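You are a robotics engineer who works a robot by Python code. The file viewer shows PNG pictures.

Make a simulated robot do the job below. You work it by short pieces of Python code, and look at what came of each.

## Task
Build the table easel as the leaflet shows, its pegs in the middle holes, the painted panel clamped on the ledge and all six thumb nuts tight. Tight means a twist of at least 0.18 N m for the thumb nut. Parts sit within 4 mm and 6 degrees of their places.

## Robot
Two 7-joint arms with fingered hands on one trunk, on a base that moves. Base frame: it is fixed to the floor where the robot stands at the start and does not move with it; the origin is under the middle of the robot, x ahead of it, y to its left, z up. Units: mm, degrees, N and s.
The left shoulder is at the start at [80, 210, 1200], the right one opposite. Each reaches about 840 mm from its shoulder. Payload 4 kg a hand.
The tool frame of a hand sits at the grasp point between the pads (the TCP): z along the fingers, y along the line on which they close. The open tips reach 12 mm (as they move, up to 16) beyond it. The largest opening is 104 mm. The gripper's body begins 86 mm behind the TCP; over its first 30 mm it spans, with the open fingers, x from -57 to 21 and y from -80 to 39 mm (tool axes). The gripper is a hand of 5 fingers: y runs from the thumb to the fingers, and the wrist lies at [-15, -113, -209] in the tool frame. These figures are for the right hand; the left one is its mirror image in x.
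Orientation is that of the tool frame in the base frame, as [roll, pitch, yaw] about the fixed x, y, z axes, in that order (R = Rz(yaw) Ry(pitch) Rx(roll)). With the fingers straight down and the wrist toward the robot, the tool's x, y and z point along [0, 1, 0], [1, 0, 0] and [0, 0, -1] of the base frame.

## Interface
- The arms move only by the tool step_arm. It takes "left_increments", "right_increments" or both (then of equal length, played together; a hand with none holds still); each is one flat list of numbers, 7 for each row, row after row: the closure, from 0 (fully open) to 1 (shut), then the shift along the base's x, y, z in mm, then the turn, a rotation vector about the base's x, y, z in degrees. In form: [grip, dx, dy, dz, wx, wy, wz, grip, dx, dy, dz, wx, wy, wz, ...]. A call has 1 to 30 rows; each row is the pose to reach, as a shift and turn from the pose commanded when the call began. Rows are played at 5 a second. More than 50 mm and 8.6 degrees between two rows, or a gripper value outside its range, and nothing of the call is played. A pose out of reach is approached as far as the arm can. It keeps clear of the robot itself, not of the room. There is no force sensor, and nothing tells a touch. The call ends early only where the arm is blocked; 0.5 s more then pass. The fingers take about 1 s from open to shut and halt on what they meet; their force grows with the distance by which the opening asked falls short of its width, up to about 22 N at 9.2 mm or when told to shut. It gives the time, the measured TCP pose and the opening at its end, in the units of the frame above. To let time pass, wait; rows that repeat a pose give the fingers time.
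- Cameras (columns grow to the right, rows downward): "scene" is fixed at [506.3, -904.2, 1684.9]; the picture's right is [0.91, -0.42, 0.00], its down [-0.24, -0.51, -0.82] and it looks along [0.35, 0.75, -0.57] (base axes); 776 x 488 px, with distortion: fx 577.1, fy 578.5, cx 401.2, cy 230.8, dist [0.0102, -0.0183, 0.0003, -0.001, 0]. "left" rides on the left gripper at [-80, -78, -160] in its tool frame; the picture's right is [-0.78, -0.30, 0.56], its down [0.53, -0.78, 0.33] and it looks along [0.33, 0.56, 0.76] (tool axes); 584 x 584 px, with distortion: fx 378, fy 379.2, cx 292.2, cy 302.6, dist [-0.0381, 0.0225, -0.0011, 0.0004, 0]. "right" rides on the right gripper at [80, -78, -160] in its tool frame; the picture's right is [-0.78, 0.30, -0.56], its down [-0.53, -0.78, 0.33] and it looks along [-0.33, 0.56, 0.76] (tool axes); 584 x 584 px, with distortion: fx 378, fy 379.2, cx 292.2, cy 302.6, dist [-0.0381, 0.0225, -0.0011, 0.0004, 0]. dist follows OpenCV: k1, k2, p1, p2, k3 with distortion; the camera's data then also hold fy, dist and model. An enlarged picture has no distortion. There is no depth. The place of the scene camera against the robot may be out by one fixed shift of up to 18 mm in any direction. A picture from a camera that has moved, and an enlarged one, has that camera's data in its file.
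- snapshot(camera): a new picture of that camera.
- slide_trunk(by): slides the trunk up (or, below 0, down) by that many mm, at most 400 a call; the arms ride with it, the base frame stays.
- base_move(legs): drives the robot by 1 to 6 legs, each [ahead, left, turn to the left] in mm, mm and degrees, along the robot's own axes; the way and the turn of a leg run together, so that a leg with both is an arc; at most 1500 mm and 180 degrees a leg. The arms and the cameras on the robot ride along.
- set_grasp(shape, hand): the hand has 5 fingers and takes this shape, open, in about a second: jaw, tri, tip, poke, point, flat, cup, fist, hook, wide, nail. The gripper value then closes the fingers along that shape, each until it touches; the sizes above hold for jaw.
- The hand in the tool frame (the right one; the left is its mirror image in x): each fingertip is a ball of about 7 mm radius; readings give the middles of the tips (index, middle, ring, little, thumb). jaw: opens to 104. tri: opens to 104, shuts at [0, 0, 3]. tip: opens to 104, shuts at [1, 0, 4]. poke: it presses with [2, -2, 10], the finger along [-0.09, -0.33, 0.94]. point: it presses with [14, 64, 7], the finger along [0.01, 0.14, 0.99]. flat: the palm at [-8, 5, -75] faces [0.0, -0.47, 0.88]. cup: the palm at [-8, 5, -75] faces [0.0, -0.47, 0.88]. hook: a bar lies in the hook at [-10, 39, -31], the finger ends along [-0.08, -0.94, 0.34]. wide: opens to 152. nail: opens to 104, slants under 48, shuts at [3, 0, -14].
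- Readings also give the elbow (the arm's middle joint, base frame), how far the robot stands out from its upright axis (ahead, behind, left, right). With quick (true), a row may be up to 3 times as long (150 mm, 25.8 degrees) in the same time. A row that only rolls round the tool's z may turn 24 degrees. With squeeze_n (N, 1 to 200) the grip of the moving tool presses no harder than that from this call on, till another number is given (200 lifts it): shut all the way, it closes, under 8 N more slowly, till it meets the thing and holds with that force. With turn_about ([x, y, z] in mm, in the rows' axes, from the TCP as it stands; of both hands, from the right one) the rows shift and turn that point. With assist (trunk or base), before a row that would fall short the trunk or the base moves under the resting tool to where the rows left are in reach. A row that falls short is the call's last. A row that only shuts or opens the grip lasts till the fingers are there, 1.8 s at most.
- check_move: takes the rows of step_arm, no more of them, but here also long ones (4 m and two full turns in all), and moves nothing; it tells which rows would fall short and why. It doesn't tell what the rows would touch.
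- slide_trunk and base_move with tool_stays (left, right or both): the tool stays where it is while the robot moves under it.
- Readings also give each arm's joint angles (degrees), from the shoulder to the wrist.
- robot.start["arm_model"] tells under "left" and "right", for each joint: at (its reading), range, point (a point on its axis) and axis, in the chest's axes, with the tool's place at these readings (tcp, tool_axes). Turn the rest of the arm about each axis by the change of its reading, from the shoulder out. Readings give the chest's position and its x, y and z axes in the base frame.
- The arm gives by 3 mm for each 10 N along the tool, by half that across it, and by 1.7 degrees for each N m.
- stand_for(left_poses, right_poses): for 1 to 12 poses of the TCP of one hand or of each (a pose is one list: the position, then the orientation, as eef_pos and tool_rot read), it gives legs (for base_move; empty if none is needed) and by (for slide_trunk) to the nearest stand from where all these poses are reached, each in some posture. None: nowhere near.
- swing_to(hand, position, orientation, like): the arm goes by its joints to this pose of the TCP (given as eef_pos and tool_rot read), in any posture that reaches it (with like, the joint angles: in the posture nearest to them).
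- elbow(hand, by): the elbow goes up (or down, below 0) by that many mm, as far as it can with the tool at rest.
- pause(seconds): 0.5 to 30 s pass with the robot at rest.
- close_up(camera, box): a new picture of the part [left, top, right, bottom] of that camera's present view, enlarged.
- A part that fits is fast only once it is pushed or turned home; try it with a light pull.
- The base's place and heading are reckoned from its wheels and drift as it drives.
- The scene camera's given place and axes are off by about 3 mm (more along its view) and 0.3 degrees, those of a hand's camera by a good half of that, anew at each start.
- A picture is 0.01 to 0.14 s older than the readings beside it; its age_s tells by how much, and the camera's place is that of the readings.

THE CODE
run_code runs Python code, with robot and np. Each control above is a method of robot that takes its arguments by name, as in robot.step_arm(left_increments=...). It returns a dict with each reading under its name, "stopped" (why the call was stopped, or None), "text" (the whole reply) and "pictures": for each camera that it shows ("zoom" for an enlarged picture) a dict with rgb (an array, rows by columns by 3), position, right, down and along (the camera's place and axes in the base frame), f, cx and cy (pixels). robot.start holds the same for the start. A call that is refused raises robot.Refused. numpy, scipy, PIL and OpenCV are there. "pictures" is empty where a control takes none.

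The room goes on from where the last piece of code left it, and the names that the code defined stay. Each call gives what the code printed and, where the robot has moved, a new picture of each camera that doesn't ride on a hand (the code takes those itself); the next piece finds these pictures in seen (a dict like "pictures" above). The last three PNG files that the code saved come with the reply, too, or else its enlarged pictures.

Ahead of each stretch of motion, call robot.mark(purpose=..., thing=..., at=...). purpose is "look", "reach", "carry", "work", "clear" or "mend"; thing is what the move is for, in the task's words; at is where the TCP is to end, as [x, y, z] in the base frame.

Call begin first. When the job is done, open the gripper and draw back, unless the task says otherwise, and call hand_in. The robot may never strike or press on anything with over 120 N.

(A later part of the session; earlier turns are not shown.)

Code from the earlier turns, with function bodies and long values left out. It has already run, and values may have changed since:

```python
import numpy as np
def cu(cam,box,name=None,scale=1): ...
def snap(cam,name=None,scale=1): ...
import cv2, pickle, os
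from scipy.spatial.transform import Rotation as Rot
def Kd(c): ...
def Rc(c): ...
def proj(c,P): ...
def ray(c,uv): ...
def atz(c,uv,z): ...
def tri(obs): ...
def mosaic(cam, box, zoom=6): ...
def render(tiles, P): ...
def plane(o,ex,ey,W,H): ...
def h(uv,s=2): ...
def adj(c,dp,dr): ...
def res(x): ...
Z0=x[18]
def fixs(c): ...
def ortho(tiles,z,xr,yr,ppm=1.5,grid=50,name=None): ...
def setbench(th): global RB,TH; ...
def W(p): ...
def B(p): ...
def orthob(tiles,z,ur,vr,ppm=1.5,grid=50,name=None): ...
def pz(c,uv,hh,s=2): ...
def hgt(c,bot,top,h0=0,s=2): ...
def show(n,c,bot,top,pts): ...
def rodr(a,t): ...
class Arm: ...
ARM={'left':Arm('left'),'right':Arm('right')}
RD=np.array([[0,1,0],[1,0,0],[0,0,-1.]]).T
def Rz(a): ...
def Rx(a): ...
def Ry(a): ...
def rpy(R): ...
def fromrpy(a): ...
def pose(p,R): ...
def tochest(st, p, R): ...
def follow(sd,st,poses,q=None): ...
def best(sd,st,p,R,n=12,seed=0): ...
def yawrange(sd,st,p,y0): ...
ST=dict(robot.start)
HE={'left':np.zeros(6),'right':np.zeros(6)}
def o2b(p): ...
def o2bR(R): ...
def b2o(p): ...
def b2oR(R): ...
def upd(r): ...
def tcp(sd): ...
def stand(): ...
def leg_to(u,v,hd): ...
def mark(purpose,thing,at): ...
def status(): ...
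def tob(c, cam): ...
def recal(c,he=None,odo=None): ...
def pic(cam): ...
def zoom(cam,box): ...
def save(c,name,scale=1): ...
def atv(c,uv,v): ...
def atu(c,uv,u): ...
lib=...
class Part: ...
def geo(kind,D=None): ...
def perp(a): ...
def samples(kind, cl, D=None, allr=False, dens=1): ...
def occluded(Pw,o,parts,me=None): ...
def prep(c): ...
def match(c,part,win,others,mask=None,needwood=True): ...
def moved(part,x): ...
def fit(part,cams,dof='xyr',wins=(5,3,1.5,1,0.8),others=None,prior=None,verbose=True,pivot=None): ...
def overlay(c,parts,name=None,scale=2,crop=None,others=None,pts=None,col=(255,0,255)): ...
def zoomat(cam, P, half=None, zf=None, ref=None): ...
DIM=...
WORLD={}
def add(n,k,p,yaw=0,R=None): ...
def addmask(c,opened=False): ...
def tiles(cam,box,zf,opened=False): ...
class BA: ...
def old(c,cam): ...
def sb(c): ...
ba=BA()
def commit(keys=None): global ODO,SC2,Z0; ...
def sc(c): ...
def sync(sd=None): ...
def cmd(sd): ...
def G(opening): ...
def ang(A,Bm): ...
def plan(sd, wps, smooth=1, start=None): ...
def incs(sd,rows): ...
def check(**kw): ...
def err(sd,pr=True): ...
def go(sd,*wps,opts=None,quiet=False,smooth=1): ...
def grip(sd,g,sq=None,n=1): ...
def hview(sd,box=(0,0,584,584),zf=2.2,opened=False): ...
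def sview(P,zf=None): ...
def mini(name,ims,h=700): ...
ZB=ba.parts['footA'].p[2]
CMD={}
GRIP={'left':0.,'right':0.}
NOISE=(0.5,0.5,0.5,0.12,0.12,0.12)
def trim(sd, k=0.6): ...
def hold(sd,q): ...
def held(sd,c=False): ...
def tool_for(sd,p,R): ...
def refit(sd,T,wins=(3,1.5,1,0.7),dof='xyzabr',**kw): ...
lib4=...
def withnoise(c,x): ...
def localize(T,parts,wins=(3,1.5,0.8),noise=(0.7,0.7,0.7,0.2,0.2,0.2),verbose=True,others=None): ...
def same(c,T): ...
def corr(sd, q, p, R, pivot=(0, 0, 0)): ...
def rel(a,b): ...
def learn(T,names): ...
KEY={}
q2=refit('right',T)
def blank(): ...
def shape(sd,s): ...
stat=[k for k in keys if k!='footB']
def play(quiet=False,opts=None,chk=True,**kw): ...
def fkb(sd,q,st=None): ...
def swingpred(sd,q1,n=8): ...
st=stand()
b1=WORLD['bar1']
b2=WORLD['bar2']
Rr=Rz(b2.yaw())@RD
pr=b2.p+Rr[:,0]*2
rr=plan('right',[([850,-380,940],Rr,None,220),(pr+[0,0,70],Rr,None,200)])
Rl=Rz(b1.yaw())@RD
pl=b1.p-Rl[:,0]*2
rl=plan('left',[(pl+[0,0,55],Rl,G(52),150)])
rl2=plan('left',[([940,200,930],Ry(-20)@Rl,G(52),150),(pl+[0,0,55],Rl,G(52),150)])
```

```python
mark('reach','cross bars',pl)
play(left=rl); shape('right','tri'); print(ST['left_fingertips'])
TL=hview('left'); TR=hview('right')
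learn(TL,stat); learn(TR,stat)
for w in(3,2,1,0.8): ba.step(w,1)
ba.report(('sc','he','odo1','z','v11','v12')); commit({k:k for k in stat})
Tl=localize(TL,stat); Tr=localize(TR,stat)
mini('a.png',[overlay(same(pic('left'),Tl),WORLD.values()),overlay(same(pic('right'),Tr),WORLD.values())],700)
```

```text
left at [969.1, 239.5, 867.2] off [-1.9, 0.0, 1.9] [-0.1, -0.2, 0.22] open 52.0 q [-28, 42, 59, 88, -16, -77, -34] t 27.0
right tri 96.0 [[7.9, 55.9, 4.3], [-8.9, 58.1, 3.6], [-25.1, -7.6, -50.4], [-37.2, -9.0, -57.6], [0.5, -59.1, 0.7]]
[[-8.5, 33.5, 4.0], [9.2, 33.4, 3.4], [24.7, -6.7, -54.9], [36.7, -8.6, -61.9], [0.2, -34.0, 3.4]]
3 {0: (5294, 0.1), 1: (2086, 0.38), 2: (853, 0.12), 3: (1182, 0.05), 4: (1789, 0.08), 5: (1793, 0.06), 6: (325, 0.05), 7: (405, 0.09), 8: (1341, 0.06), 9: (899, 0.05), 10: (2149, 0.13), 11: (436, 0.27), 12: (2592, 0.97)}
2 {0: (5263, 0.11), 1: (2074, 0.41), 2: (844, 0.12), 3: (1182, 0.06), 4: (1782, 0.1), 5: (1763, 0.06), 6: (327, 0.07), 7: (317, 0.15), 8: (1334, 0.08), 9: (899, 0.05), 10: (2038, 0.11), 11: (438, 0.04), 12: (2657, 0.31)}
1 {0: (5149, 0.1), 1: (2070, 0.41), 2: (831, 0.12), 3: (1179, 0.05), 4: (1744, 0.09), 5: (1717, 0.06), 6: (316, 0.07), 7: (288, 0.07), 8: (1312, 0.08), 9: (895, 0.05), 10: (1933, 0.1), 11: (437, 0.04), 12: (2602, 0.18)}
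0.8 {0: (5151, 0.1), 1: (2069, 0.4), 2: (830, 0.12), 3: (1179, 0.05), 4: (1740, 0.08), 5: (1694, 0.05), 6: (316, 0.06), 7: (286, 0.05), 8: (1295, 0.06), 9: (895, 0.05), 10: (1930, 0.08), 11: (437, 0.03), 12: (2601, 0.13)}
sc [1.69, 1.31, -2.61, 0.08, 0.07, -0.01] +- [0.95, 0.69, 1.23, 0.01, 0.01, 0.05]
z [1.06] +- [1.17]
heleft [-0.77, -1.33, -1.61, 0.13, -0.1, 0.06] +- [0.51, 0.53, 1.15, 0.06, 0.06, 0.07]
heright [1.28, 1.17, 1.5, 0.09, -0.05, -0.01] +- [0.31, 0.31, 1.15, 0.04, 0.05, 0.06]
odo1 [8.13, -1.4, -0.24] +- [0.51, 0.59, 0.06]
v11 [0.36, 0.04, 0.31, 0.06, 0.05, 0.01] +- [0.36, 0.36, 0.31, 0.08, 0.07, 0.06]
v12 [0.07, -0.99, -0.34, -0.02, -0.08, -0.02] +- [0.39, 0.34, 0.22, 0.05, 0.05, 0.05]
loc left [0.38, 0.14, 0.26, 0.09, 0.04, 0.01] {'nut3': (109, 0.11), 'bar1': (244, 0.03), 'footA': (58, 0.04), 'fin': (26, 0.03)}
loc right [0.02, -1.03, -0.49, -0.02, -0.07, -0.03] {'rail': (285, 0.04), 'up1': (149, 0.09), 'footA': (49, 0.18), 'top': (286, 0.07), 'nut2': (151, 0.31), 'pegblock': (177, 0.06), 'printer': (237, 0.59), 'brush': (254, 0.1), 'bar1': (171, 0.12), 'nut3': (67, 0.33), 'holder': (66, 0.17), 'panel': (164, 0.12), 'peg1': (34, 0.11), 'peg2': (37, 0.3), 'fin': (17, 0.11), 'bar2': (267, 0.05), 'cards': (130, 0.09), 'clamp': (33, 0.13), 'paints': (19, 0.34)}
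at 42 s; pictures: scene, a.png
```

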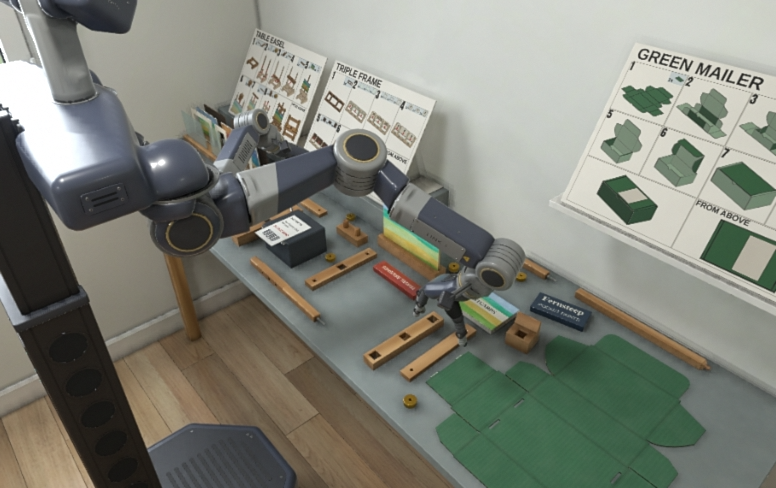

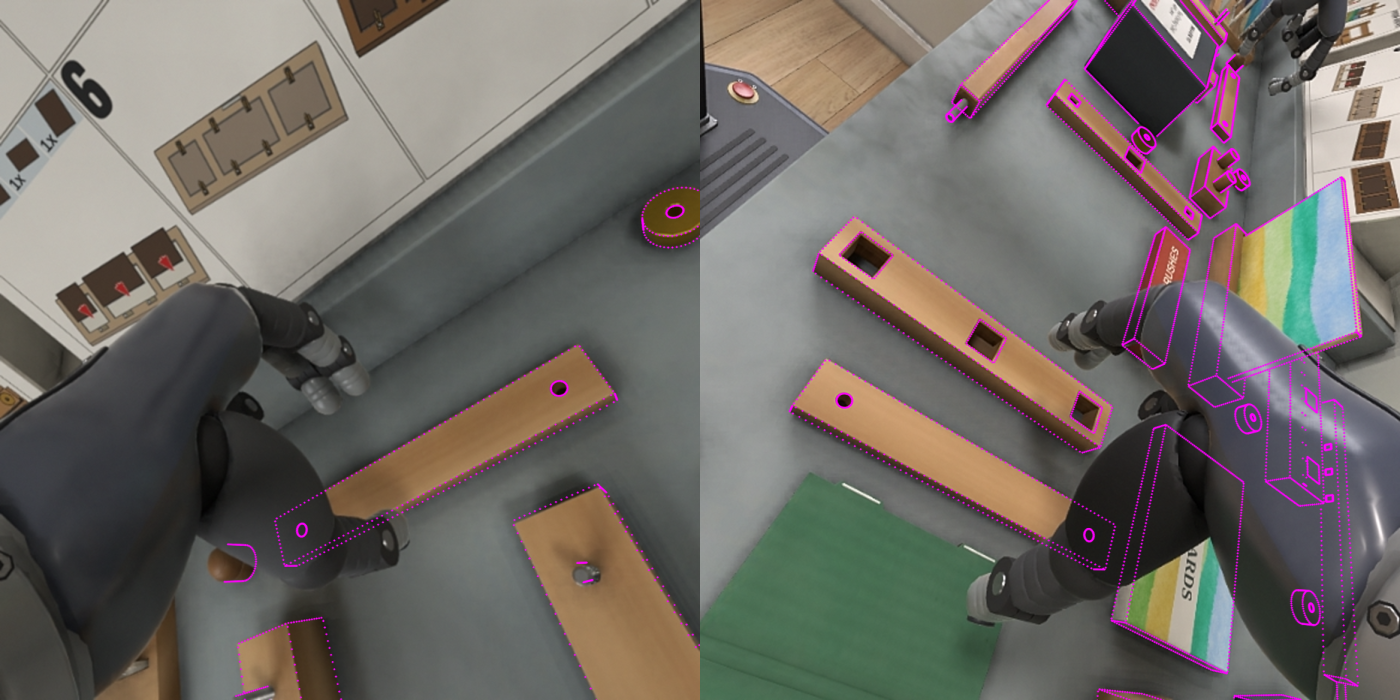

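```python
def truetcp(T):
    c=T[0]; x=c['x']; tR=c['tR']; o=tR.T@(c['rawp']-c['tp'])+HE[c['cam']][:3]
    R=tR@Rot.from_rotvec(np.radians(x[3:])).as_matrix(); p=c['tp']+tR@(o+x[:3])-R@o
    return p,R
def seat(T):
    sd=T[0]['cam']; old=CMD[sd]; CMD[sd]=truetcp(T)
    print('seat',sd,B(CMD[sd][0]-old[0]).round(2),B(Rot.from_matrix(CMD[sd][1]@old[1].T).as_rotvec(degrees=True)).round(2))
seat(Tl); seat(Tr)
b1=WORLD['bar1']; b2=WORLD['bar2']
Rl=Rz(b1.yaw())@RD; pl=b1.p.copy(); pl[2]=Z0+11
Rr=Rz(b2.yaw())@RD; pr=b2.p.copy(); pr[2]=Z0+11
rr=plan('right',[(pr+[0,0,35],Rr,G(41),100),(pr,Rr,None,80)])
rl=plan('left',[(pl+[0,0,25],Rl,G(44),100),(pl,Rl,None,80)])
play(left=rl,right=rr); print(ST['left_fingertips'],ST['right_fingertips'])
mini('a.png',[pic('left'),pic('right'),sview([pr+[0,0,20]],6)],500)
```

```text
seat left [-0.7  1.6  0.7] [-0.1 -0.   0.2]
seat right [-1.  -1.6  2.8] [ 0.1 -0.1 -0. ]
left at [969.3, 240.5, 812.0] off [-0.9, -0.7, 1.3] [-0.2, -0.2, 0.25] open 44.5 q [-28, 36, 61, 82, -11, -68, -34] t 46.0
right at [849.9, -444.4, 812.0] off [-0.3, -1.3, 1.3] [-0.1, 0.1, 0.11] open 41.6 q [17, 81, 119, 47, -89, -96, -157] t 46.0
[[-9.0, 28.6, 4.2], [8.6, 28.5, 4.3], [24.7, -6.7, -54.9], [36.6, -7.8, -61.5], [0.1, -28.7, 2.1]] [[7.2, 27.6, 3.3], [-8.4, 26.4, 3.6], [-25.2, -6.9, -54.4], [-36.2, -8.6, -62.3], [0.2, -30.3, 2.6]]
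at 46 s; pictures: scene, a.png
```

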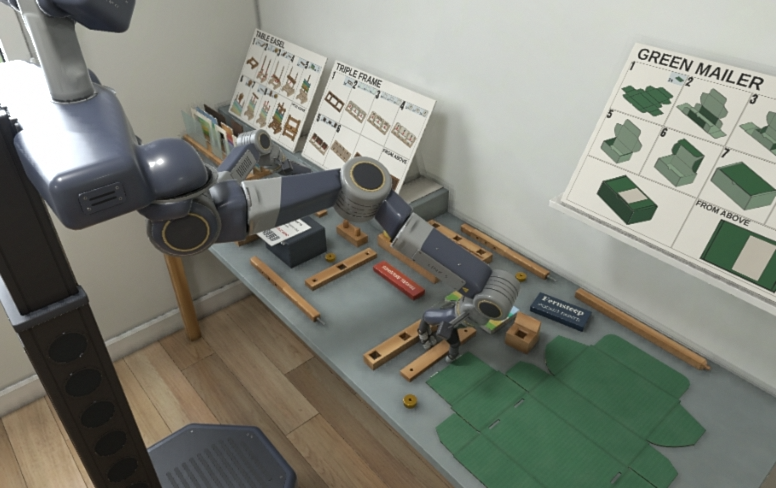

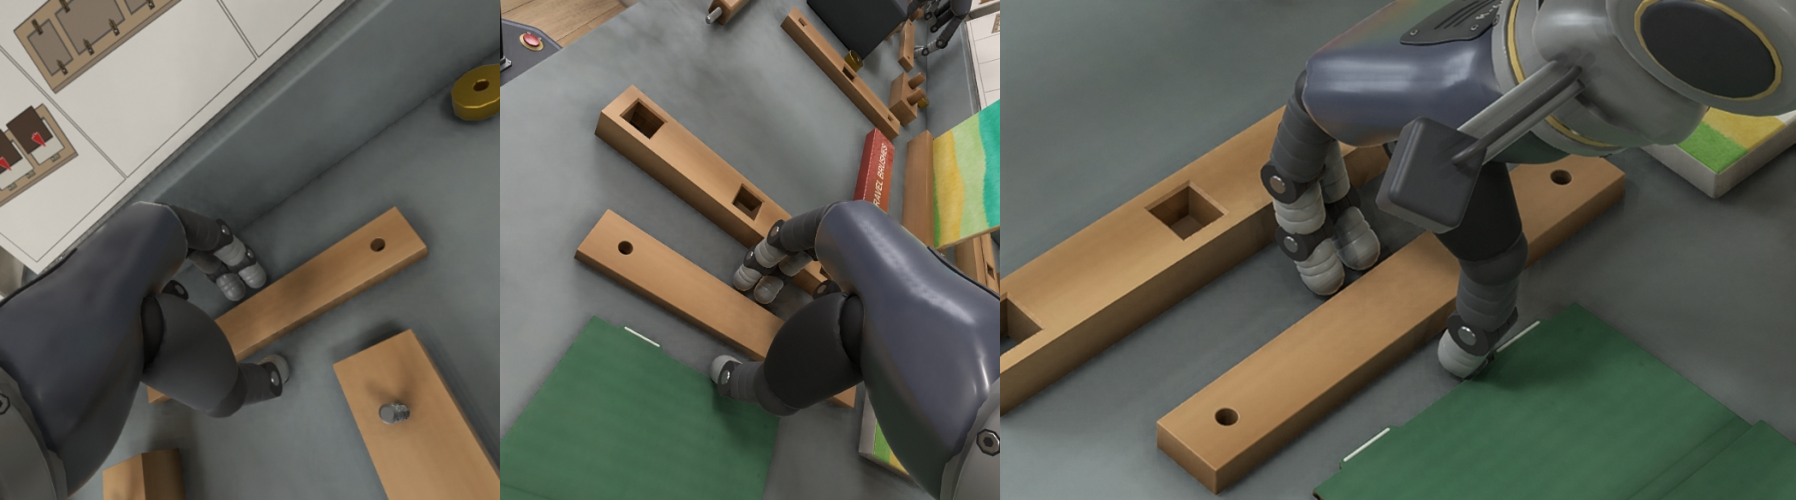

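```python
def hold2(g,sq=None,dz=0,n=1):
    return play(False,dict(squeeze_n=sq) if sq else None,**{sd:[(cmd(sd)[0]+[0,0,dz],cmd(sd)[1],g)]*n for sd in('left','right')})
hold2(1.0,14,0.5); print(ST['left_fingertips'],ST['right_fingertips'])
TL=hview('left'); TR=hview('right')
hold('left',fit(WORLD['bar1'],TL,'xyzabr')); hold('right',fit(WORLD['bar2'],TR,'xyzabr')); blank()
```

```text
left at [969.2, 240.4, 812.2] off [-0.9, -0.8, 1.0] [-0.2, -0.1, 0.35] open 23.4 q [-28, 36, 61, 82, -11, -68, -34] t 47.9
right at [850.3, -444.3, 812.1] off [0.2, -1.2, 0.9] [-0.1, 0.1, 0.11] open 21.4 q [17, 81, 119, 47, -89, -96, -157] t 47.9
[[-9.7, 16.7, 4.0], [9.0, 16.8, 4.5], [24.8, -6.9, -59.8], [36.1, -7.8, -67.0], [0.9, -20.9, 2.8]] [[9.2, 16.4, 3.5], [-8.6, 16.7, 4.0], [-24.9, -7.7, -60.6], [-35.3, -7.5, -66.3], [-0.2, -22.5, 2.9]]
bar1 p=[966.86, 241.71, 800.2] yaw=0.92 zaxis=[0.4, 0.1] d [-3.26, 0.51, 0.53, -0.07, 0.37, -0.28] sd [0.07, 0.04, 0.14, 0.1, 0.17, 0.04] [(3, 0.03), (1, 0.02), (36, 0.02), (75, 0.03), (15, 0.04), (43, 0.03), (29, 0.02)]
in hand [ 1.4 -2.4 12. ] [-179.9   -0.5   90.6]
bar2 p=[850.25, -447.06, 800.39] yaw=90.49 zaxis=[0.2, 1.0] d [0.11, -3.95, 0.72, -0.96, 0.24, -0.76] sd [0.04, 0.07, 0.14, 0.17, 0.1, 0.04] [(3, 0.03), (73, 0.06), (36, 0.02), (1, 0.01), (26, 0.02), (50, 0.03), (22, 0.05)]
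in hand [ 0.1 -2.7 11.7] [-179.8   -0.8   90.9]
at 48 s; pictures: scene, z.png
```

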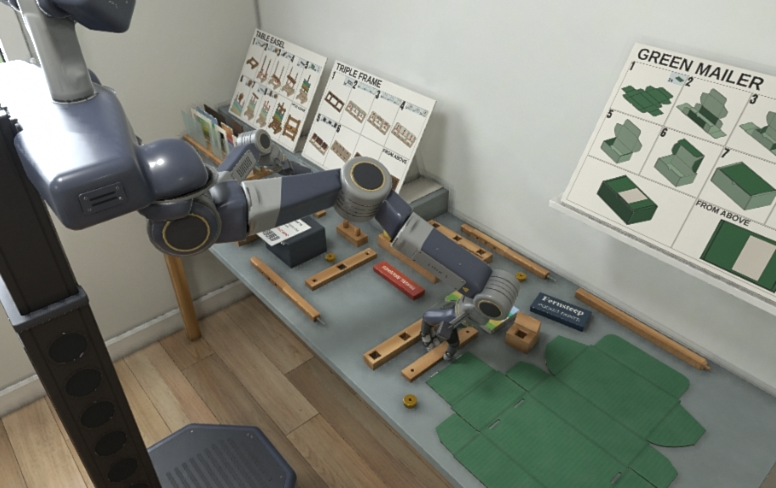

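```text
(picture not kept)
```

```python
q=WORLD['footB'].copy(); q.p[2]=ZB; ba.addpart('footB2',q,(5,5,0,0,0,3))
for vi in(9,10,11,12): ba.views[vi]=(ba.views[vi][0],list(ba.views[vi][1])+['footB2'])
for w in(1.5,0.8): ba.step(w,1)
stat=[k for k in stat if k not in('bar1','bar2')]
commit({**{k:k for k in stat},'footB2':'footB'}); KEY['footB']='footB2'; stat.append('footB')
A=WORLD['footA']; Bf=WORLD['footB']; print(A,Bf,rel(A,Bf))
def barpose(sg):
    a=WORLD['footA'].w([sg*74.5,0,DIM['foot']['H']]); b=WORLD['footB'].w([sg*74.5,0,DIM['foot']['H']]); d=a-b
    return (a+b)/2,Rz(np.degrees(np.arctan2(-d[0],d[1]))),np.linalg.norm(d)
pb,Rb,dd=barpose(1); print(pb,dd,barpose(-1)[2])
p1,R1_=tool_for('left',pb,Rb); pl0,Rl0=cmd('left'); pr0,Rr0=cmd('right')
mark('carry','cross bars',p1)
rl=plan('left',[(pl0+[0,0,40],None,None,100),([pl0[0]-10,pl0[1]+4,p1[2]+38],None,None,120),(p1+[0,0,38],R1_,None,120),(p1+[0,0,30],R1_,None,60)])
rr=plan('right',[(pr0+[0,0,50],None,None,100),([810,-330,935],Rz(-15)@Rr0,None,200),([760,-60,960],Rz(-45)@Rr0,None,200)])
play(left=rl,right=rr)
TL=hview('left'); TR=hview('right'); refit('left',TL); refit('right',TR)
Tl=localize(TL,['footA','footB']); Tr=localize(TR,['footA','footB','printer'])
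q=fit(held('left'),Tl,'xyzabr',(3,1.5,1,0.7)); tgt=Part('t','bar',pb,R=Rb); print(rel(tgt,q))
q2=fit(q,Tl+Tr,'xyzabr',(2,1,0.7)); print(rel(tgt,q2))
mini('a.png',[overlay(same(pic('left'),Tl),[q2,A,Bf]),overlay(same(pic('right'),Tr),[q2,A,Bf])],800)
```

```text
1.5 {0: (5216, 0.1), 1: (2071, 0.37), 2: (831, 0.12), 3: (1182, 0.05), 4: (1768, 0.08), 5: (1743, 0.05), 6: (323, 0.06), 7: (294, 0.05), 8: (1330, 0.06), 9: (991, 0.06), 10: (2174, 0.09), 11: (465, 0.04), 12: (2651, 0.12)}
0.8 {0: (5140, 0.09), 1: (2075, 0.37), 2: (831, 0.12), 3: (1179, 0.05), 4: (1736, 0.08), 5: (1689, 0.05), 6: (316, 0.06), 7: (286, 0.05), 8: (1299, 0.06), 9: (985, 0.05), 10: (2134, 0.08), 11: (467, 0.04), 12: (2619, 0.1)}
footA p=[822.43, 347.04, 799.73] yaw=0.14 zaxis=[0.0, 0.0] footB p=[823.5, 185.64, 799.73] yaw=-0.32 zaxis=[0.0, 0.0] ([0.67, -161.4, 0.0], [0.0, 0.0, -0.46])
[897.5 266.2 829.5] 161.99693543364646 160.80468104504243
right hand would fall short: row 13 (row 13: the arm would meet the robot's body; short by 29.0 mm and 3.0 degrees; another posture of the arm reaches the last pose; with assist the robot looks for a place from which the rows are in reach)
left fingertips at the last pose, as now bent (base frame): [[797.0, 503.0, 867.0], [793.0, 521.0, 867.0], [764.0, 529.0, 931.0], [760.0, 539.0, 938.0], [759.0, 501.0, 868.0]]
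right fingertips at the last pose, as now bent (base frame): [[737.0, 175.0, 955.0], [753.0, 167.0, 955.0], [757.0, 139.0, 1020.0], [767.0, 134.0, 1026.0], [728.0, 137.0, 956.0]]
Traceback (most recent call last):
  File "code36", line 16, in <module>
    play(left=rl,right=rr)
    ~~~~^^^^^^^^^^^^^^^^^^
  File "code30", line 8, in play
    if 'every row is in reach' not in t: print(t); raise RuntimeError('not in reach; nothing moved')
                                                   ^^^^^^^^^^^^^^^^^^^^^^^^^^^^^^^^^^^^^^^^^^^^^^^^^
RuntimeError: not in reach; nothing moved
at 48 s; pictures: scene
```

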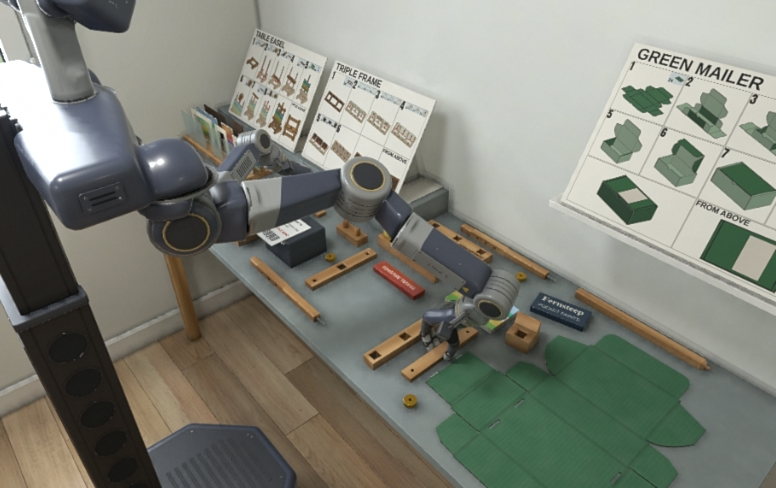

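```python
def selfmotion(sd,p,R,st=None,n=40):
    st=stand() if st is None else st; a=ARM[sd]; rg=np.random.default_rng(1); sol=[]
    for k in range(n):
        q0=rg.uniform(a.rng[:,0],a.rng[:,1])*0.8; q0[1]=abs(q0[1]); q0[5]=-abs(q0[5])
        q,e=a.ik(*tochest(st,p,R),q0,it=60,center=0)
        if e<1 and q[1]>0 and q[5]<0 and all(np.abs(q-s).max()>8 for s in sol): sol.append(q)
    sol.sort(key=lambda q:q[2]); return sol
for p,yw in [([800,-330,940],70),([790,-60,960],45),([749,266,870],0)]:
    print(p,yw)
    for q in selfmotion('right',p,Rz(yw)@RD): print('  ',q.round(),fkb('right',q)[2][3].round())
blank()
```

```text
[800, -330, 940] 70
   [  81.   91. -102.   97.  124.  -59.  -67.] [ 499. -542. 1212.]
   [  64.   41.  -43.   97.   72. -111.  -60.] [ 539. -415.  965.]
   [ -15.   89.  100.   97.  -70. -113. -150.] [ 756. -146. 1199.]
   [ -12.   99.  109.   97.  -80. -103. -153.] [ 755. -161. 1256.]
[790, -60, 960] 45
   [  27.  122. -122.  119.   59.  -24.   72.] [ 684. -372. 1370.]
   [  36.  105. -108.  119.   63.  -40.   55.] [ 694. -426. 1286.]
   [ 40.  78. -91. 119.  57. -65.  38.] [ 682. -447. 1138.]
   [ 39.  63. -82. 119.  51. -77.  29.] [ 665. -427. 1064.]
   [ 28.  38. -59. 119.  37. -95.  10.] [ 619. -340.  959.]
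   [ 21.  32. -49. 119.  32. -99.   4.] [ 606. -309.  941.]
   [  14.   29.  -40.  119.   29. -102.   -0.] [ 596. -287.  932.]
   [   4.   26.  -29.  119.   24. -104.   -5.] [ 585. -261.  924.]
   [  -3.   24.  -20.  119.   21. -106.   -8.] [ 579. -244.  921.]
   [ -11.   24.  -11.  119.   19. -107.  -12.] [ 572. -227.  919.]
   [ -23.   23.    3.  119.   14. -108.  -16.] [ 563. -203.  918.]
   [ -34.   24.   16.  119.   10. -109.  -21.] [ 555. -179.  920.]
   [ -53.   28.   38.  119.    2. -110.  -31.] [ 539. -134.  930.]
   [ -68.   38.   58.  119.  -10. -109.  -44.] [521. -75. 958.]
   [ -80.   62.   82.  119.  -32. -100.  -69.] [ 499.   21. 1060.]
   [-78. 100. 104. 119. -53. -74. -97.] [ 514.   50. 1257.]
   [ -73.  113.  114.  119.  -58.  -62. -105.] [ 533.   24. 1327.]
[749, 266, 870] 0
   [ -58.   96. -145.   47.   96.  -64.  108.] [ 638.    3. 1249.]
   [-49.  68. -73.  47.  26. -89.  94.] [ 669.  -48. 1086.]
   [-51.  63. -58.  47.  12. -91.  88.] [ 648.  -49. 1056.]
   [-59.  56. -31.  47. -11. -91.  79.] [ 602.  -42. 1020.]
   [-66.  54. -15.  47. -24. -90.  73.] [ 572.  -34. 1010.]
   [-77.  54.  13.  47. -44. -85.  66.] [ 520.  -17. 1009.]
   [-85.  57.  34.  47. -60. -79.  62.] [ 482.   -1. 1023.]
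   [-90.  60.  49.  47. -72. -74.  59.] [ 458.   11. 1041.]
   [-94.  67.  69.  47. -89. -67.  58.] [ 434.   28. 1076.]
   [ -96.   75.   90.   47. -111.  -58.   60.] [ 423.   44. 1126.]
   [ -95.   79.   98.   47. -120.  -55.   62.] [ 423.   49. 1146.]
at 48 s; pictures: z.png
```

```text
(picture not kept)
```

```python
rr=plan('right',[(pr0+[0,0,50],None,None,100),([830,-380,1000],Rz(-25)@Rr0,None,200)])
play(left=rl,right=rr)
st=stand()
for p,yw,seed in [([790,-60,1000],45,[28,38,-59,119,37,-95,10]),([800,-150,1000],45,[39,63,-82,119,51,-77,29]),([800,-200,1000],45,[28,38,-40,119,37,-95,10])]:
    q,e=ARM['right'].ik(*tochest(st,p,Rz(yw)@RD),seed,center=0); print(q,e); swingpred('right',q,6)
TL=hview('left'); refit('left',TL)
Tl=localize(TL,['footA','footB'])
q=fit(held('left'),Tl,'xyzabr',(3,1.5,1,0.7)); tgt=Part('t','bar',pb,R=Rb); print(rel(tgt,q))
overlay(same(pic('left'),Tl),[q,A,Bf],'a.png',1.6);
```

```text
left at [900.6, 263.0, 872.5] off [0.8, -1.9, 1.0] [-0.16, -0.23, 0.15] open 22.9 q [-31, 33, 65, 102, -7, -85, -39] t 50.0
right at [832.3, -377.0, 999.6] off [2.3, 3.0, -0.4] [0.22, 0.01, 0.41] open 20.9 q [-2, 110, 111, 87, -91, -102, -145] t 50.0
[  23.5   46.   -52.9  119.8   43.3 -100.9   14.8] 2.402517732938193e-13
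  tcp [ 825. -381. 1002.] z [0.0, 0.0, -1.0] elb [ 749. -212. 1313.] wr [ 792. -491. 1211.]
  tcp [ 808. -514. 1057.] z [-0.03, -0.21, -0.98] elb [ 768. -232. 1250.] wr [ 718. -528. 1277.]
  tcp [ 813. -579. 1167.] z [0.07, -0.45, -0.89] elb [ 771. -258. 1185.] wr [ 685. -495. 1350.]
  tcp [ 865. -535. 1268.] z [0.28, -0.62, -0.73] elb [ 758. -286. 1123.] wr [ 696. -416. 1387.]
  tcp [ 934. -389. 1273.] z [0.52, -0.53, -0.67] elb [ 732. -311. 1068.] wr [ 728. -318. 1369.]
  tcp [ 932. -203. 1155.] z [0.49, -0.23, -0.84] elb [ 696. -330. 1022.] wr [ 744. -226. 1300.]
  tcp [ 790.  -60. 1000.] z [-0.0, 0.0, -1.0] elb [ 655. -340.  985.] wr [ 721. -151. 1209.]
[ 56.7  67.5 -74.5 121.2  69.1 -78.2  12.8] 4.1954964922677113e-13
  tcp [ 825. -381. 1002.] z [0.0, 0.0, -1.0] elb [ 749. -212. 1313.] wr [ 792. -491. 1211.]
  tcp [ 796. -575. 1103.] z [0.05, -0.34, -0.94] elb [ 764. -261. 1267.] wr [ 680. -546. 1310.]
  tcp [ 754. -660. 1290.] z [0.14, -0.71, -0.69] elb [ 762. -317. 1221.] wr [ 615. -504. 1405.]
  tcp [ 788. -583. 1451.] z [0.35, -0.89, -0.3] elb [ 741. -374. 1177.] wr [ 621. -413. 1450.]
  tcp [ 897. -411. 1436.] z [0.68, -0.71, -0.18] elb [ 704. -423. 1140.] wr [ 674. -326. 1423.]
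  tcp [ 939. -253. 1228.] z [0.7, -0.34, -0.62] elb [ 657. -460. 1108.] wr [ 725. -270. 1331.]
  tcp [ 800. -150. 1000.] z [-0.0, 0.0, -1.0] elb [ 606. -483. 1082.] wr [ 731. -241. 1209.]
[  42.7   37.9  -37.9  120.3   54.  -109.3  -12.6] 1.7576400890701214e-13
  tcp [ 825. -381. 1002.] z [0.0, 0.0, -1.0] elb [ 749. -212. 1313.] wr [ 792. -491. 1211.]
  tcp [ 798. -521. 1041.] z [-0.01, -0.2, -0.98] elb [ 769. -249. 1244.] wr [ 705. -542. 1259.]
  tcp [ 781. -606. 1128.] z [0.05, -0.44, -0.9] elb [ 766. -290. 1172.] wr [ 658. -530. 1317.]
  tcp [ 810. -599. 1208.] z [0.18, -0.62, -0.76] elb [ 742. -329. 1104.] wr [ 660. -481. 1351.]
  tcp [ 873. -506. 1209.] z [0.35, -0.6, -0.72] elb [ 700. -358. 1044.] wr [ 693. -418. 1338.]
  tcp [ 892. -359. 1113.] z [0.36, -0.34, -0.87] elb [ 646. -371.  994.] wr [ 725. -354. 1283.]
  tcp [ 800. -200. 1000.] z [-0.0, 0.0, -1.0] elb [ 590. -368.  955.] wr [ 730. -291. 1209.]
bar1 p=[898.72, 265.07, 860.68] yaw=1.32 zaxis=[0.5, -1.0] d [0.39, 0.78, 0.2, 1.19, 0.68, 0.79] sd [0.07, 0.04, 0.14, 0.1, 0.18, 0.05] [(3, 0.04), (1, 0.04), (34, 0.02), (76, 0.03), (15, 0.05), (41, 0.03), (29, 0.02)]
in hand [ 2.2 -1.9 11.8] [-178.7   -1.1   89.8]
loc left [0.32, 0.01, 0.75, -0.01, 0.03, -0.03] {'footB': (44, 0.02), 'footA': (43, 0.03)}
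bar1 p=[898.71, 265.51, 859.97] yaw=1.35 zaxis=[0.4, -1.1] d [-0.01, 0.44, -0.71, 0.04, -0.01, 0.03] sd [0.07, 0.04, 0.14, 0.1, 0.18, 0.05] [(3, 0.03), (1, 0.05), (34, 0.02), (76, 0.03), (15, 0.05), (41, 0.03), (29, 0.02)]
([1.24, -0.72, 30.44], [1.07, 0.42, 0.97])
at 50 s; pictures: scene, a.png
```

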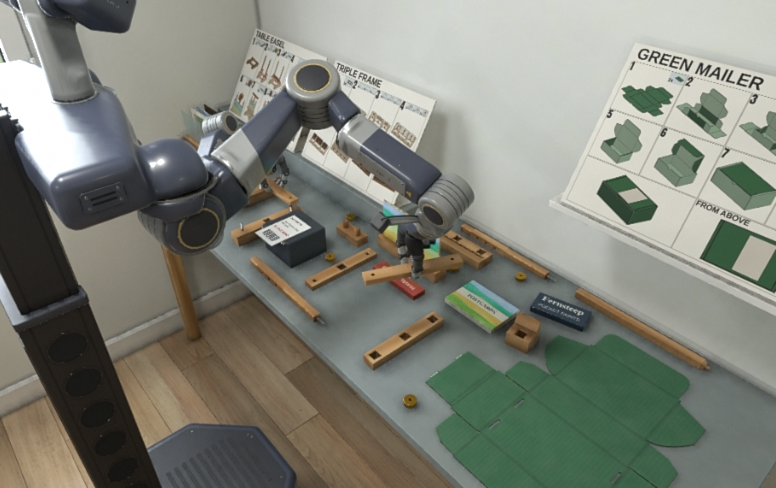

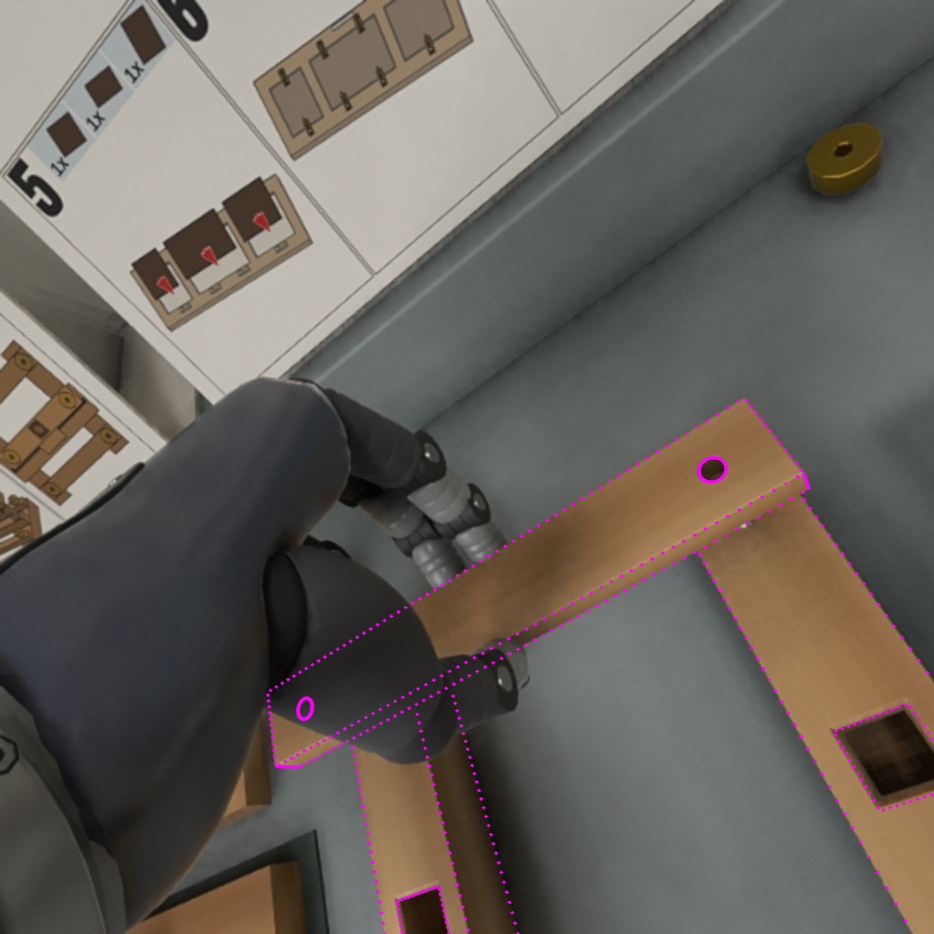

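```python
cl=same(pic('left'),Tl)
z1=same(zoomat('left',[Bf.w([0,0,30])],zf=6,ref=cl),Tl); s=sview([pb,pb+[0,120,0],pb+[-170,-100,0]],6)
mini('a.png',[overlay(z1,[Bf],scale=1.5),overlay(s,[q,A,Bf],scale=1.5)],730)
o=orthob
def patch(c,part,zl,x,y,ppm=20):
    n=int((y[1]-y[0])*ppm); m=int((x[1]-x[0])*ppm)
    return render([c] if isinstance(c,dict) else c,plane(part.w([x[1],y[1],zl]),part.R@[0,-1/ppm,0],part.R@[-1/ppm,0,0],n,m))
save(patch(z1,Bf,DIM['foot']['H'],(-15,15),(-20,20)),'b.png')
print(z1['position']-Bf.w([0,0,30]),DIM['foot'])
```

```text
[ -0.2  -2.1 202.8] {'L': np.float64(200.51430763686673), 'W': np.float64(36.03689406592454), 'H': np.float64(29.800765556665386), 'S': np.float64(148.50187930301672), 'r': np.float64(2.908217459270946), 'T': np.float64(25.00002192735547), 'M': np.float64(20.0)}
at 50 s; pictures: a.png, b.png
```

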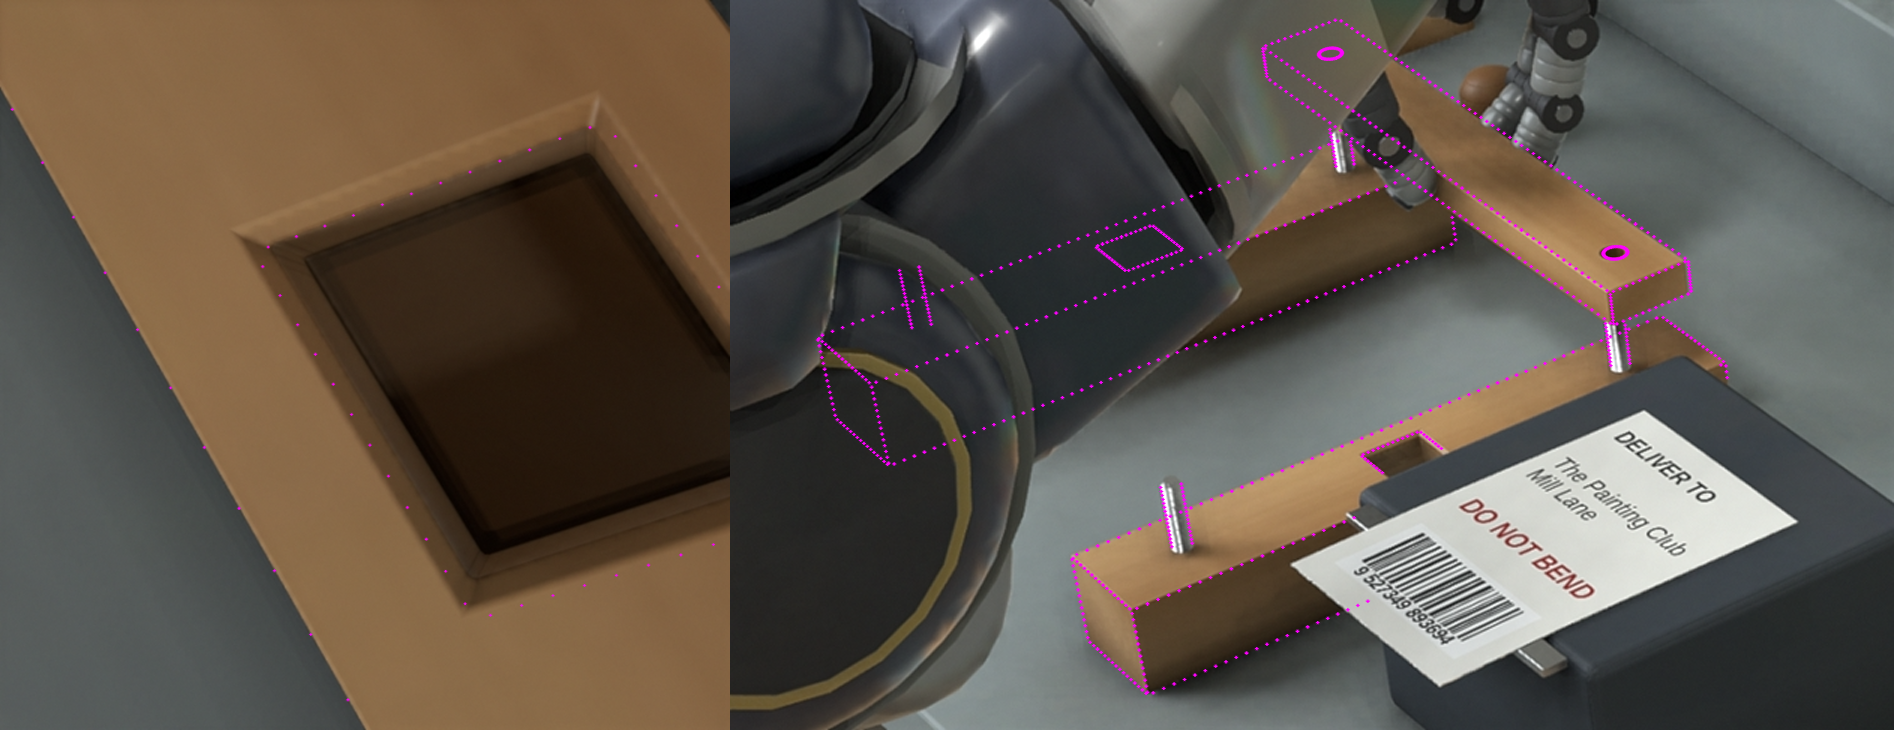

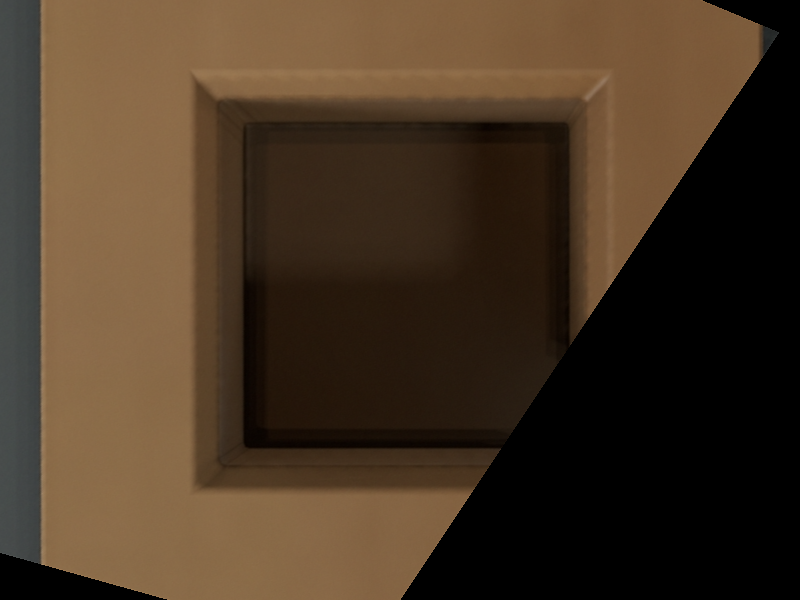

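```python
lib=lib.replace("""        if not(fit or allr): continue
        cs=[c+a+b,c-a+b,c-a-b,c+a-b]
        for k in range(4): seg(cs[k],cs[(k+1)%4],3*dens if not allr else 6*dens,(cl-c)@n>0,False)
""","""        cs=[c+a+b,c-a+b,c-a-b,c+a-b]; vis=(cl-c)@n>0
        for k in range(4): seg(cs[k],cs[(k+1)%4],(4 if fit else 6)*dens,vis,False)
        if not fit:
            ch=1.25; la,lb=np.linalg.norm(a),np.linalg.norm(b); a2=a*(1-ch/la); b2=b*(1-ch/lb); c2=c-n*ch
            cs=[c2+a2+b2,c2-a2+b2,c2-a2-b2,c2+a2-b2]
            for k in range(4):
                seg(cs[k],cs[(k+1)%4],6*dens,vis,True)
                Q=P[-1]; Dv=cl-Q; X=Q+Dv*(ch/(np.abs(Dv@n)+1e-6))[:,None]-c
                V[-1]=V[-1]&(np.abs(X@a)/la<la-0.4)&(np.abs(X@b)/lb<lb-0.4)
""").replace("seg(a,b,n,f1 or f2,f1!=f2)","seg(a,b,n,f1 or f2,False)")
lib=lib.replace("def occluded(Pw,o,parts,me=None):","def occluded(Pw,o,parts,me=None,skip=None):").replace("occ|=(tf>np.maximum(tn,0))&(tn<1)&(tf*ln>(0.5 if own else 3.5))","occ|=(tf>np.maximum(tn,0))&(tn<1)&(tf*ln>(0.5 if own else 3.5))&(~skip if own and skip is not None else True)")
lib=lib.replace("if q.name!=part.name],part)]\n    if 'mask'","if q.name!=part.name],part,S[idx])]\n    if 'mask'")
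exec(lib)
for k in WORLD: 
    w=WORLD[k]; WORLD[k]=Part(w.name,w.kind,w.p,R=w.R)
def setdim(kind,**kw):
    DIM[kind].update(kw); ba.X['d'+kind]=np.array(list(DIM[kind].values()),float); ba.X0['d'+kind]=ba.X['d'+kind].copy()
setdim('foot',M=21); setdim('rail',M=21.5,C=21); setdim('ledge',M=21,C=21)
ba.addview([addmask(z) for z in TL],['footA','footB2','nut3'],NOISE)
for w in(1.5,1,0.7): ba.step(w,1)
commit({**{k:k for k in stat if k!='footB'},'footB2':'footB'}); A=WORLD['footA']; Bf=WORLD['footB']
for k in('foot','rail','top','ledge','clamp','up','bar','nut'): print(k,{a:round(float(b),2) for a,b in DIM[k].items()})
ba.report(('he','odo1','z')); print(A,Bf,rel(A,Bf))
pb,Rb,dd=barpose(1); tgt=Part('t','bar',pb,R=Rb)
Tl=localize(TL,['footA','footB','nut3']); q=fit(q,Tl,'xyzabr',(2,1,0.7)); print(rel(tgt,q))
s=sview([pb,pb+[0,120,0],pb+[-170,-100,0]],6)
fb=fit(Bf,[s]); q3=fit(q,[s],'xyr'); blank()
```

```text
1.5 {0: (5988, 0.1), 1: (2343, 0.37), 2: (992, 0.14), 3: (1373, 0.06), 4: (2065, 0.09), 5: (2442, 0.09), 6: (492, 0.08), 7: (387, 0.08), 8: (1685, 0.07), 9: (1150, 0.06), 10: (2533, 0.09), 11: (466, 0.03), 12: (3236, 0.12), 13: (236, 0.38)}
1 {0: (5876, 0.09), 1: (2340, 0.37), 2: (1005, 0.13), 3: (1348, 0.06), 4: (2037, 0.08), 5: (2364, 0.08), 6: (485, 0.07), 7: (379, 0.07), 8: (1642, 0.07), 9: (1138, 0.06), 10: (2500, 0.1), 11: (466, 0.04), 12: (3188, 0.09), 13: (228, 0.19)}
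0.7 {0: (5844, 0.09), 1: (2343, 0.37), 2: (1002, 0.13), 3: (1346, 0.06), 4: (2032, 0.08), 5: (2275, 0.07), 6: (484, 0.07), 7: (380, 0.07), 8: (1593, 0.06), 9: (1137, 0.06), 10: (2474, 0.1), 11: (466, 0.04), 12: (3185, 0.09), 13: (222, 0.08)}
foot {'L': 200.43, 'W': 36.0, 'H': 29.84, 'S': 148.39, 'r': 2.93, 'T': 25.0, 'M': 20.91}
rail {'L': 196.59, 'W': 32.21, 'H': 19.83, 'S': 160.51, 'M': 20.98, 'C': 20.72}
top {'L': 196.34, 'W': 32.19, 'H': 13.81, 'S': 160.62, 'M': 11.32, 'C': 22.47}
ledge {'L': 212.47, 'F': 37.51, 'K': 16.69, 'H': 23.8, 'S': 160.38, 'M': 21.01, 'C': 20.97, 'G': 14.44, 'GW': 5.36, 'GL': 204.63}
clamp {'W': 51.83, 'F': 19.86, 'K': 15.61, 'H': 31.46, 'M': 22.56}
up {'W': 17.61, 'L': 278.45, 'r': 2.93, 'T': 28.0, 'h': 91.32, 'dh': 30.17, 'M': 6.67}
bar {'L': 196.38, 'W': 27.9, 'H': 11.45, 'S': 160.57, 'r': 3.61}
nut {'r': 12.64, 'H': 13.53, 'H0': 3.89, 'rh': 3.17}
z [1.33] +- [1.16]
heleft [-0.74, -1.27, -1.38, 0.11, -0.09, 0.08] +- [0.47, 0.5, 1.15, 0.06, 0.05, 0.06]
heright [1.32, 1.28, 1.29, 0.1, -0.06, 0.01] +- [0.31, 0.31, 1.15, 0.04, 0.05, 0.06]
odo1 [7.96, -1.63, -0.22] +- [0.5, 0.58, 0.06]
footA p=[822.32, 346.76, 799.95] yaw=0.16 zaxis=[0.0, 0.0] footB p=[823.28, 185.41, 799.95] yaw=-0.28 zaxis=[0.0, 0.0] ([0.5, -161.35, 0.0], [0.0, 0.0, -0.45])
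loc left [-0.07, 0.3, 0.81, 0.05, 0.13, 0.1] {'nut3': (72, 0.1), 'footB': (76, 0.06), 'footA': (73, 0.08)}
bar1 p=[898.83, 265.1, 859.9] yaw=1.23 zaxis=[0.5, -1.2] d [0.12, -0.42, -0.07, 0.14, 0.03, -0.12] sd [0.07, 0.04, 0.14, 0.1, 0.18, 0.05] [(3, 0.04), (1, 0.05), (34, 0.02), (76, 0.03), (15, 0.04), (41, 0.03), (29, 0.02)]
([1.52, -0.92, 30.11], [1.21, 0.45, 0.88])
footB p=[823.43, 185.46, 799.95] yaw=-0.38 zaxis=[0.0, 0.0] d [0.15, 0.05, 0.0, 0.0, 0.0, -0.1] sd [0.04, 0.05, 0.05] [(131, 0.04)]
bar1 p=[897.72, 266.36, 859.9] yaw=1.56 zaxis=[0.5, -1.2] d [-1.1, 1.26, 0.0, 0.0, 0.0, 0.33] sd [0.06, 0.08, 0.05] [(102, 0.06)]
at 50 s; pictures: z.png
```

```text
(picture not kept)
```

```python
def ptch(T,part,zl,x,y,ppm=12,marks=()):
    im=patch(T,part,zl,x,y,ppm).copy()
    for (cx,cy,hx,hy) in marks:
        a=(int(round((y[1]-cy-hy)*ppm)),int(round((x[1]-cx-hx)*ppm))); b=(int(round((y[1]-cy+hy)*ppm)),int(round((x[1]-cx+hx)*ppm))); cv2.rectangle(im,a,b,(255,0,255),1)
    return im
mk=[(0,0,10.45,10.45),(0,0,100.2,18)]
mini('a.png',[ptch(Tl,f,DIM['foot']['H'],(-25,25),(-22,22),marks=mk) for f in (A,Bf)]+[ptch([s],Bf,DIM['foot']['H'],(-25,25),(-22,22),marks=mk)],500)
mk=[(0,0,13.95,98.2),(0,-80.3,3.6,3.6),(0,80.3,3.6,3.6)]
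mini('b.png',[ptch(t,q,DIM['bar']['H'],(-22,22),(-104,-55),marks=mk) for t in (Tl,[s])],500)
```

```text
at 50 s; pictures: a.png, b.png
```

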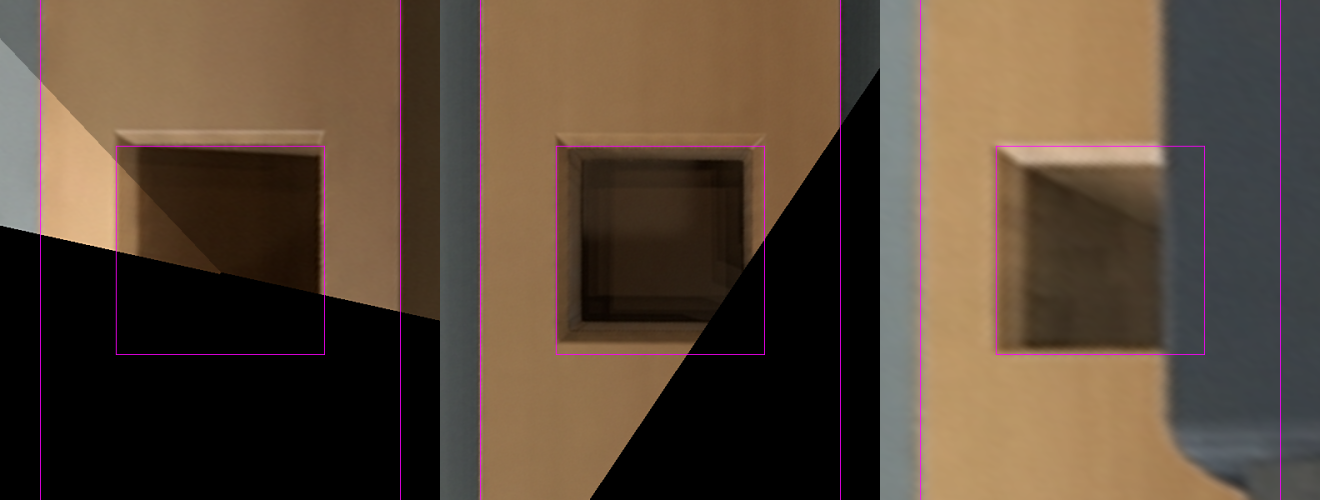

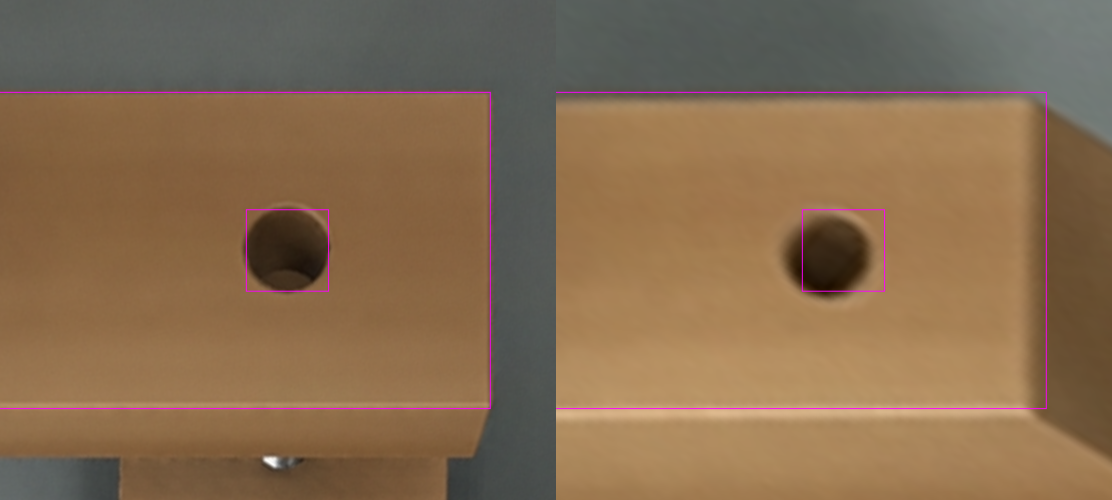

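```python
lib5=r'''
def score(cams,parts,others):
    s=0
    for c in cams:
        for q in parts:
            m=match(c,q,0.6,others)
            if m:
                e=((proj(c,q.w(m['P']))-m['m'])*m['n']).sum(1)/m['ppm']; s+=np.exp(-0.5*(e/np.maximum(0.2,0.5/m['ppm']))**2).sum()
    return s
_loc=localize_base
def localize(T,parts,wins=(3,1.5,0.8),noise=(0.7,0.7,0.7,0.2,0.2,0.2),verbose=True,others=None):
    parts=[WORLD[p] if isinstance(p,str) else p for p in parts]; others=list(WORLD.values()) if others is None else others
    out=_loc(T,parts,wins,noise,False,others)
    if 'x' not in out[0]: return out
    for rnd in range(2):
        x=out[0]['x']; s0=score(out,parts,others); cand=[]
        for d in ([1.2,0,0],[-1.2,0,0],[0,1.2,0],[0,-1.2,0]):
            y=x.copy(); y[:3]+=T[0]['tR'].T@W(d); cand.append((score([withnoise(c,y) for c in T],parts,others),y))
        sb,y=max(cand,key=lambda a:a[0])
        if sb<0.8*s0: break
        o2=_loc(T,parts,(0.7,0.6),noise,False,others,y); s2=score(o2,parts,others)
        if s2>s0*1.005: out=o2; print('  loc jump',round(s0),round(s2))
        else: break
    return _loc(T,parts,(0.6,),noise,verbose,others,out[0]['x'])
'''
src=lib4[lib4.index('def localize'):lib4.index('def same')].replace('def localize(','def localize_base(').replace('others=None):','others=None,x0=None):').replace('x=np.zeros(6);','x=np.zeros(6) if x0 is None else x0.copy();')
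exec(src); exec(lib5)
Tl=localize(TL,['footA','footB','nut3']); q=fit(q,Tl,'xyzabr',(2,1,0.7)); print(rel(tgt,q))
q3=fit(q,[s],'xyr'); q4=fit(q,Tl+[s],'xyzabr',(1.5,1,0.7)); print(rel(tgt,q4))
ba.X['v13']=Tl[0]['x'].copy(); blank()
```

```text
loc jump 189 198
loc left [0.42, -0.94, 0.32, 0.01, -0.01, -0.05] {'nut3': (74, 0.1), 'footB': (81, 0.05), 'footA': (79, 0.06)}
bar1 p=[897.26, 265.29, 860.31] yaw=1.35 zaxis=[2.4, -0.9] d [-1.56, 0.2, 0.41, -0.29, 1.92, 0.13] sd [0.08, 0.04, 0.14, 0.11, 0.2, 0.05] [(3, 0.06), (1, 0.01), (34, 0.02), (75, 0.05), (16, 0.11), (41, 0.07), (28, 0.02)]
([-0.04, -0.71, 30.52], [0.97, 2.37, 1.01])
bar1 p=[897.35, 265.25, 860.31] yaw=1.34 zaxis=[2.4, -0.9] d [0.08, -0.05, 0.0, 0.0, 0.0, -0.01] sd [0.06, 0.08, 0.05] [(103, 0.14)]
bar1 p=[897.45, 265.31, 860.28] yaw=1.36 zaxis=[0.4, -1.0] d [0.18, 0.02, -0.04, 0.09, -2.03, 0.01] sd [0.03, 0.04, 0.05, 0.03, 0.14, 0.02] [(3, 0.04), (1, 0.06), (34, 0.03), (76, 0.04), (15, 0.04), (41, 0.03), (29, 0.02), (102, 0.08)]
([0.14, -0.69, 30.49], [1.01, 0.34, 1.01])
at 50 s; pictures: z.png
```

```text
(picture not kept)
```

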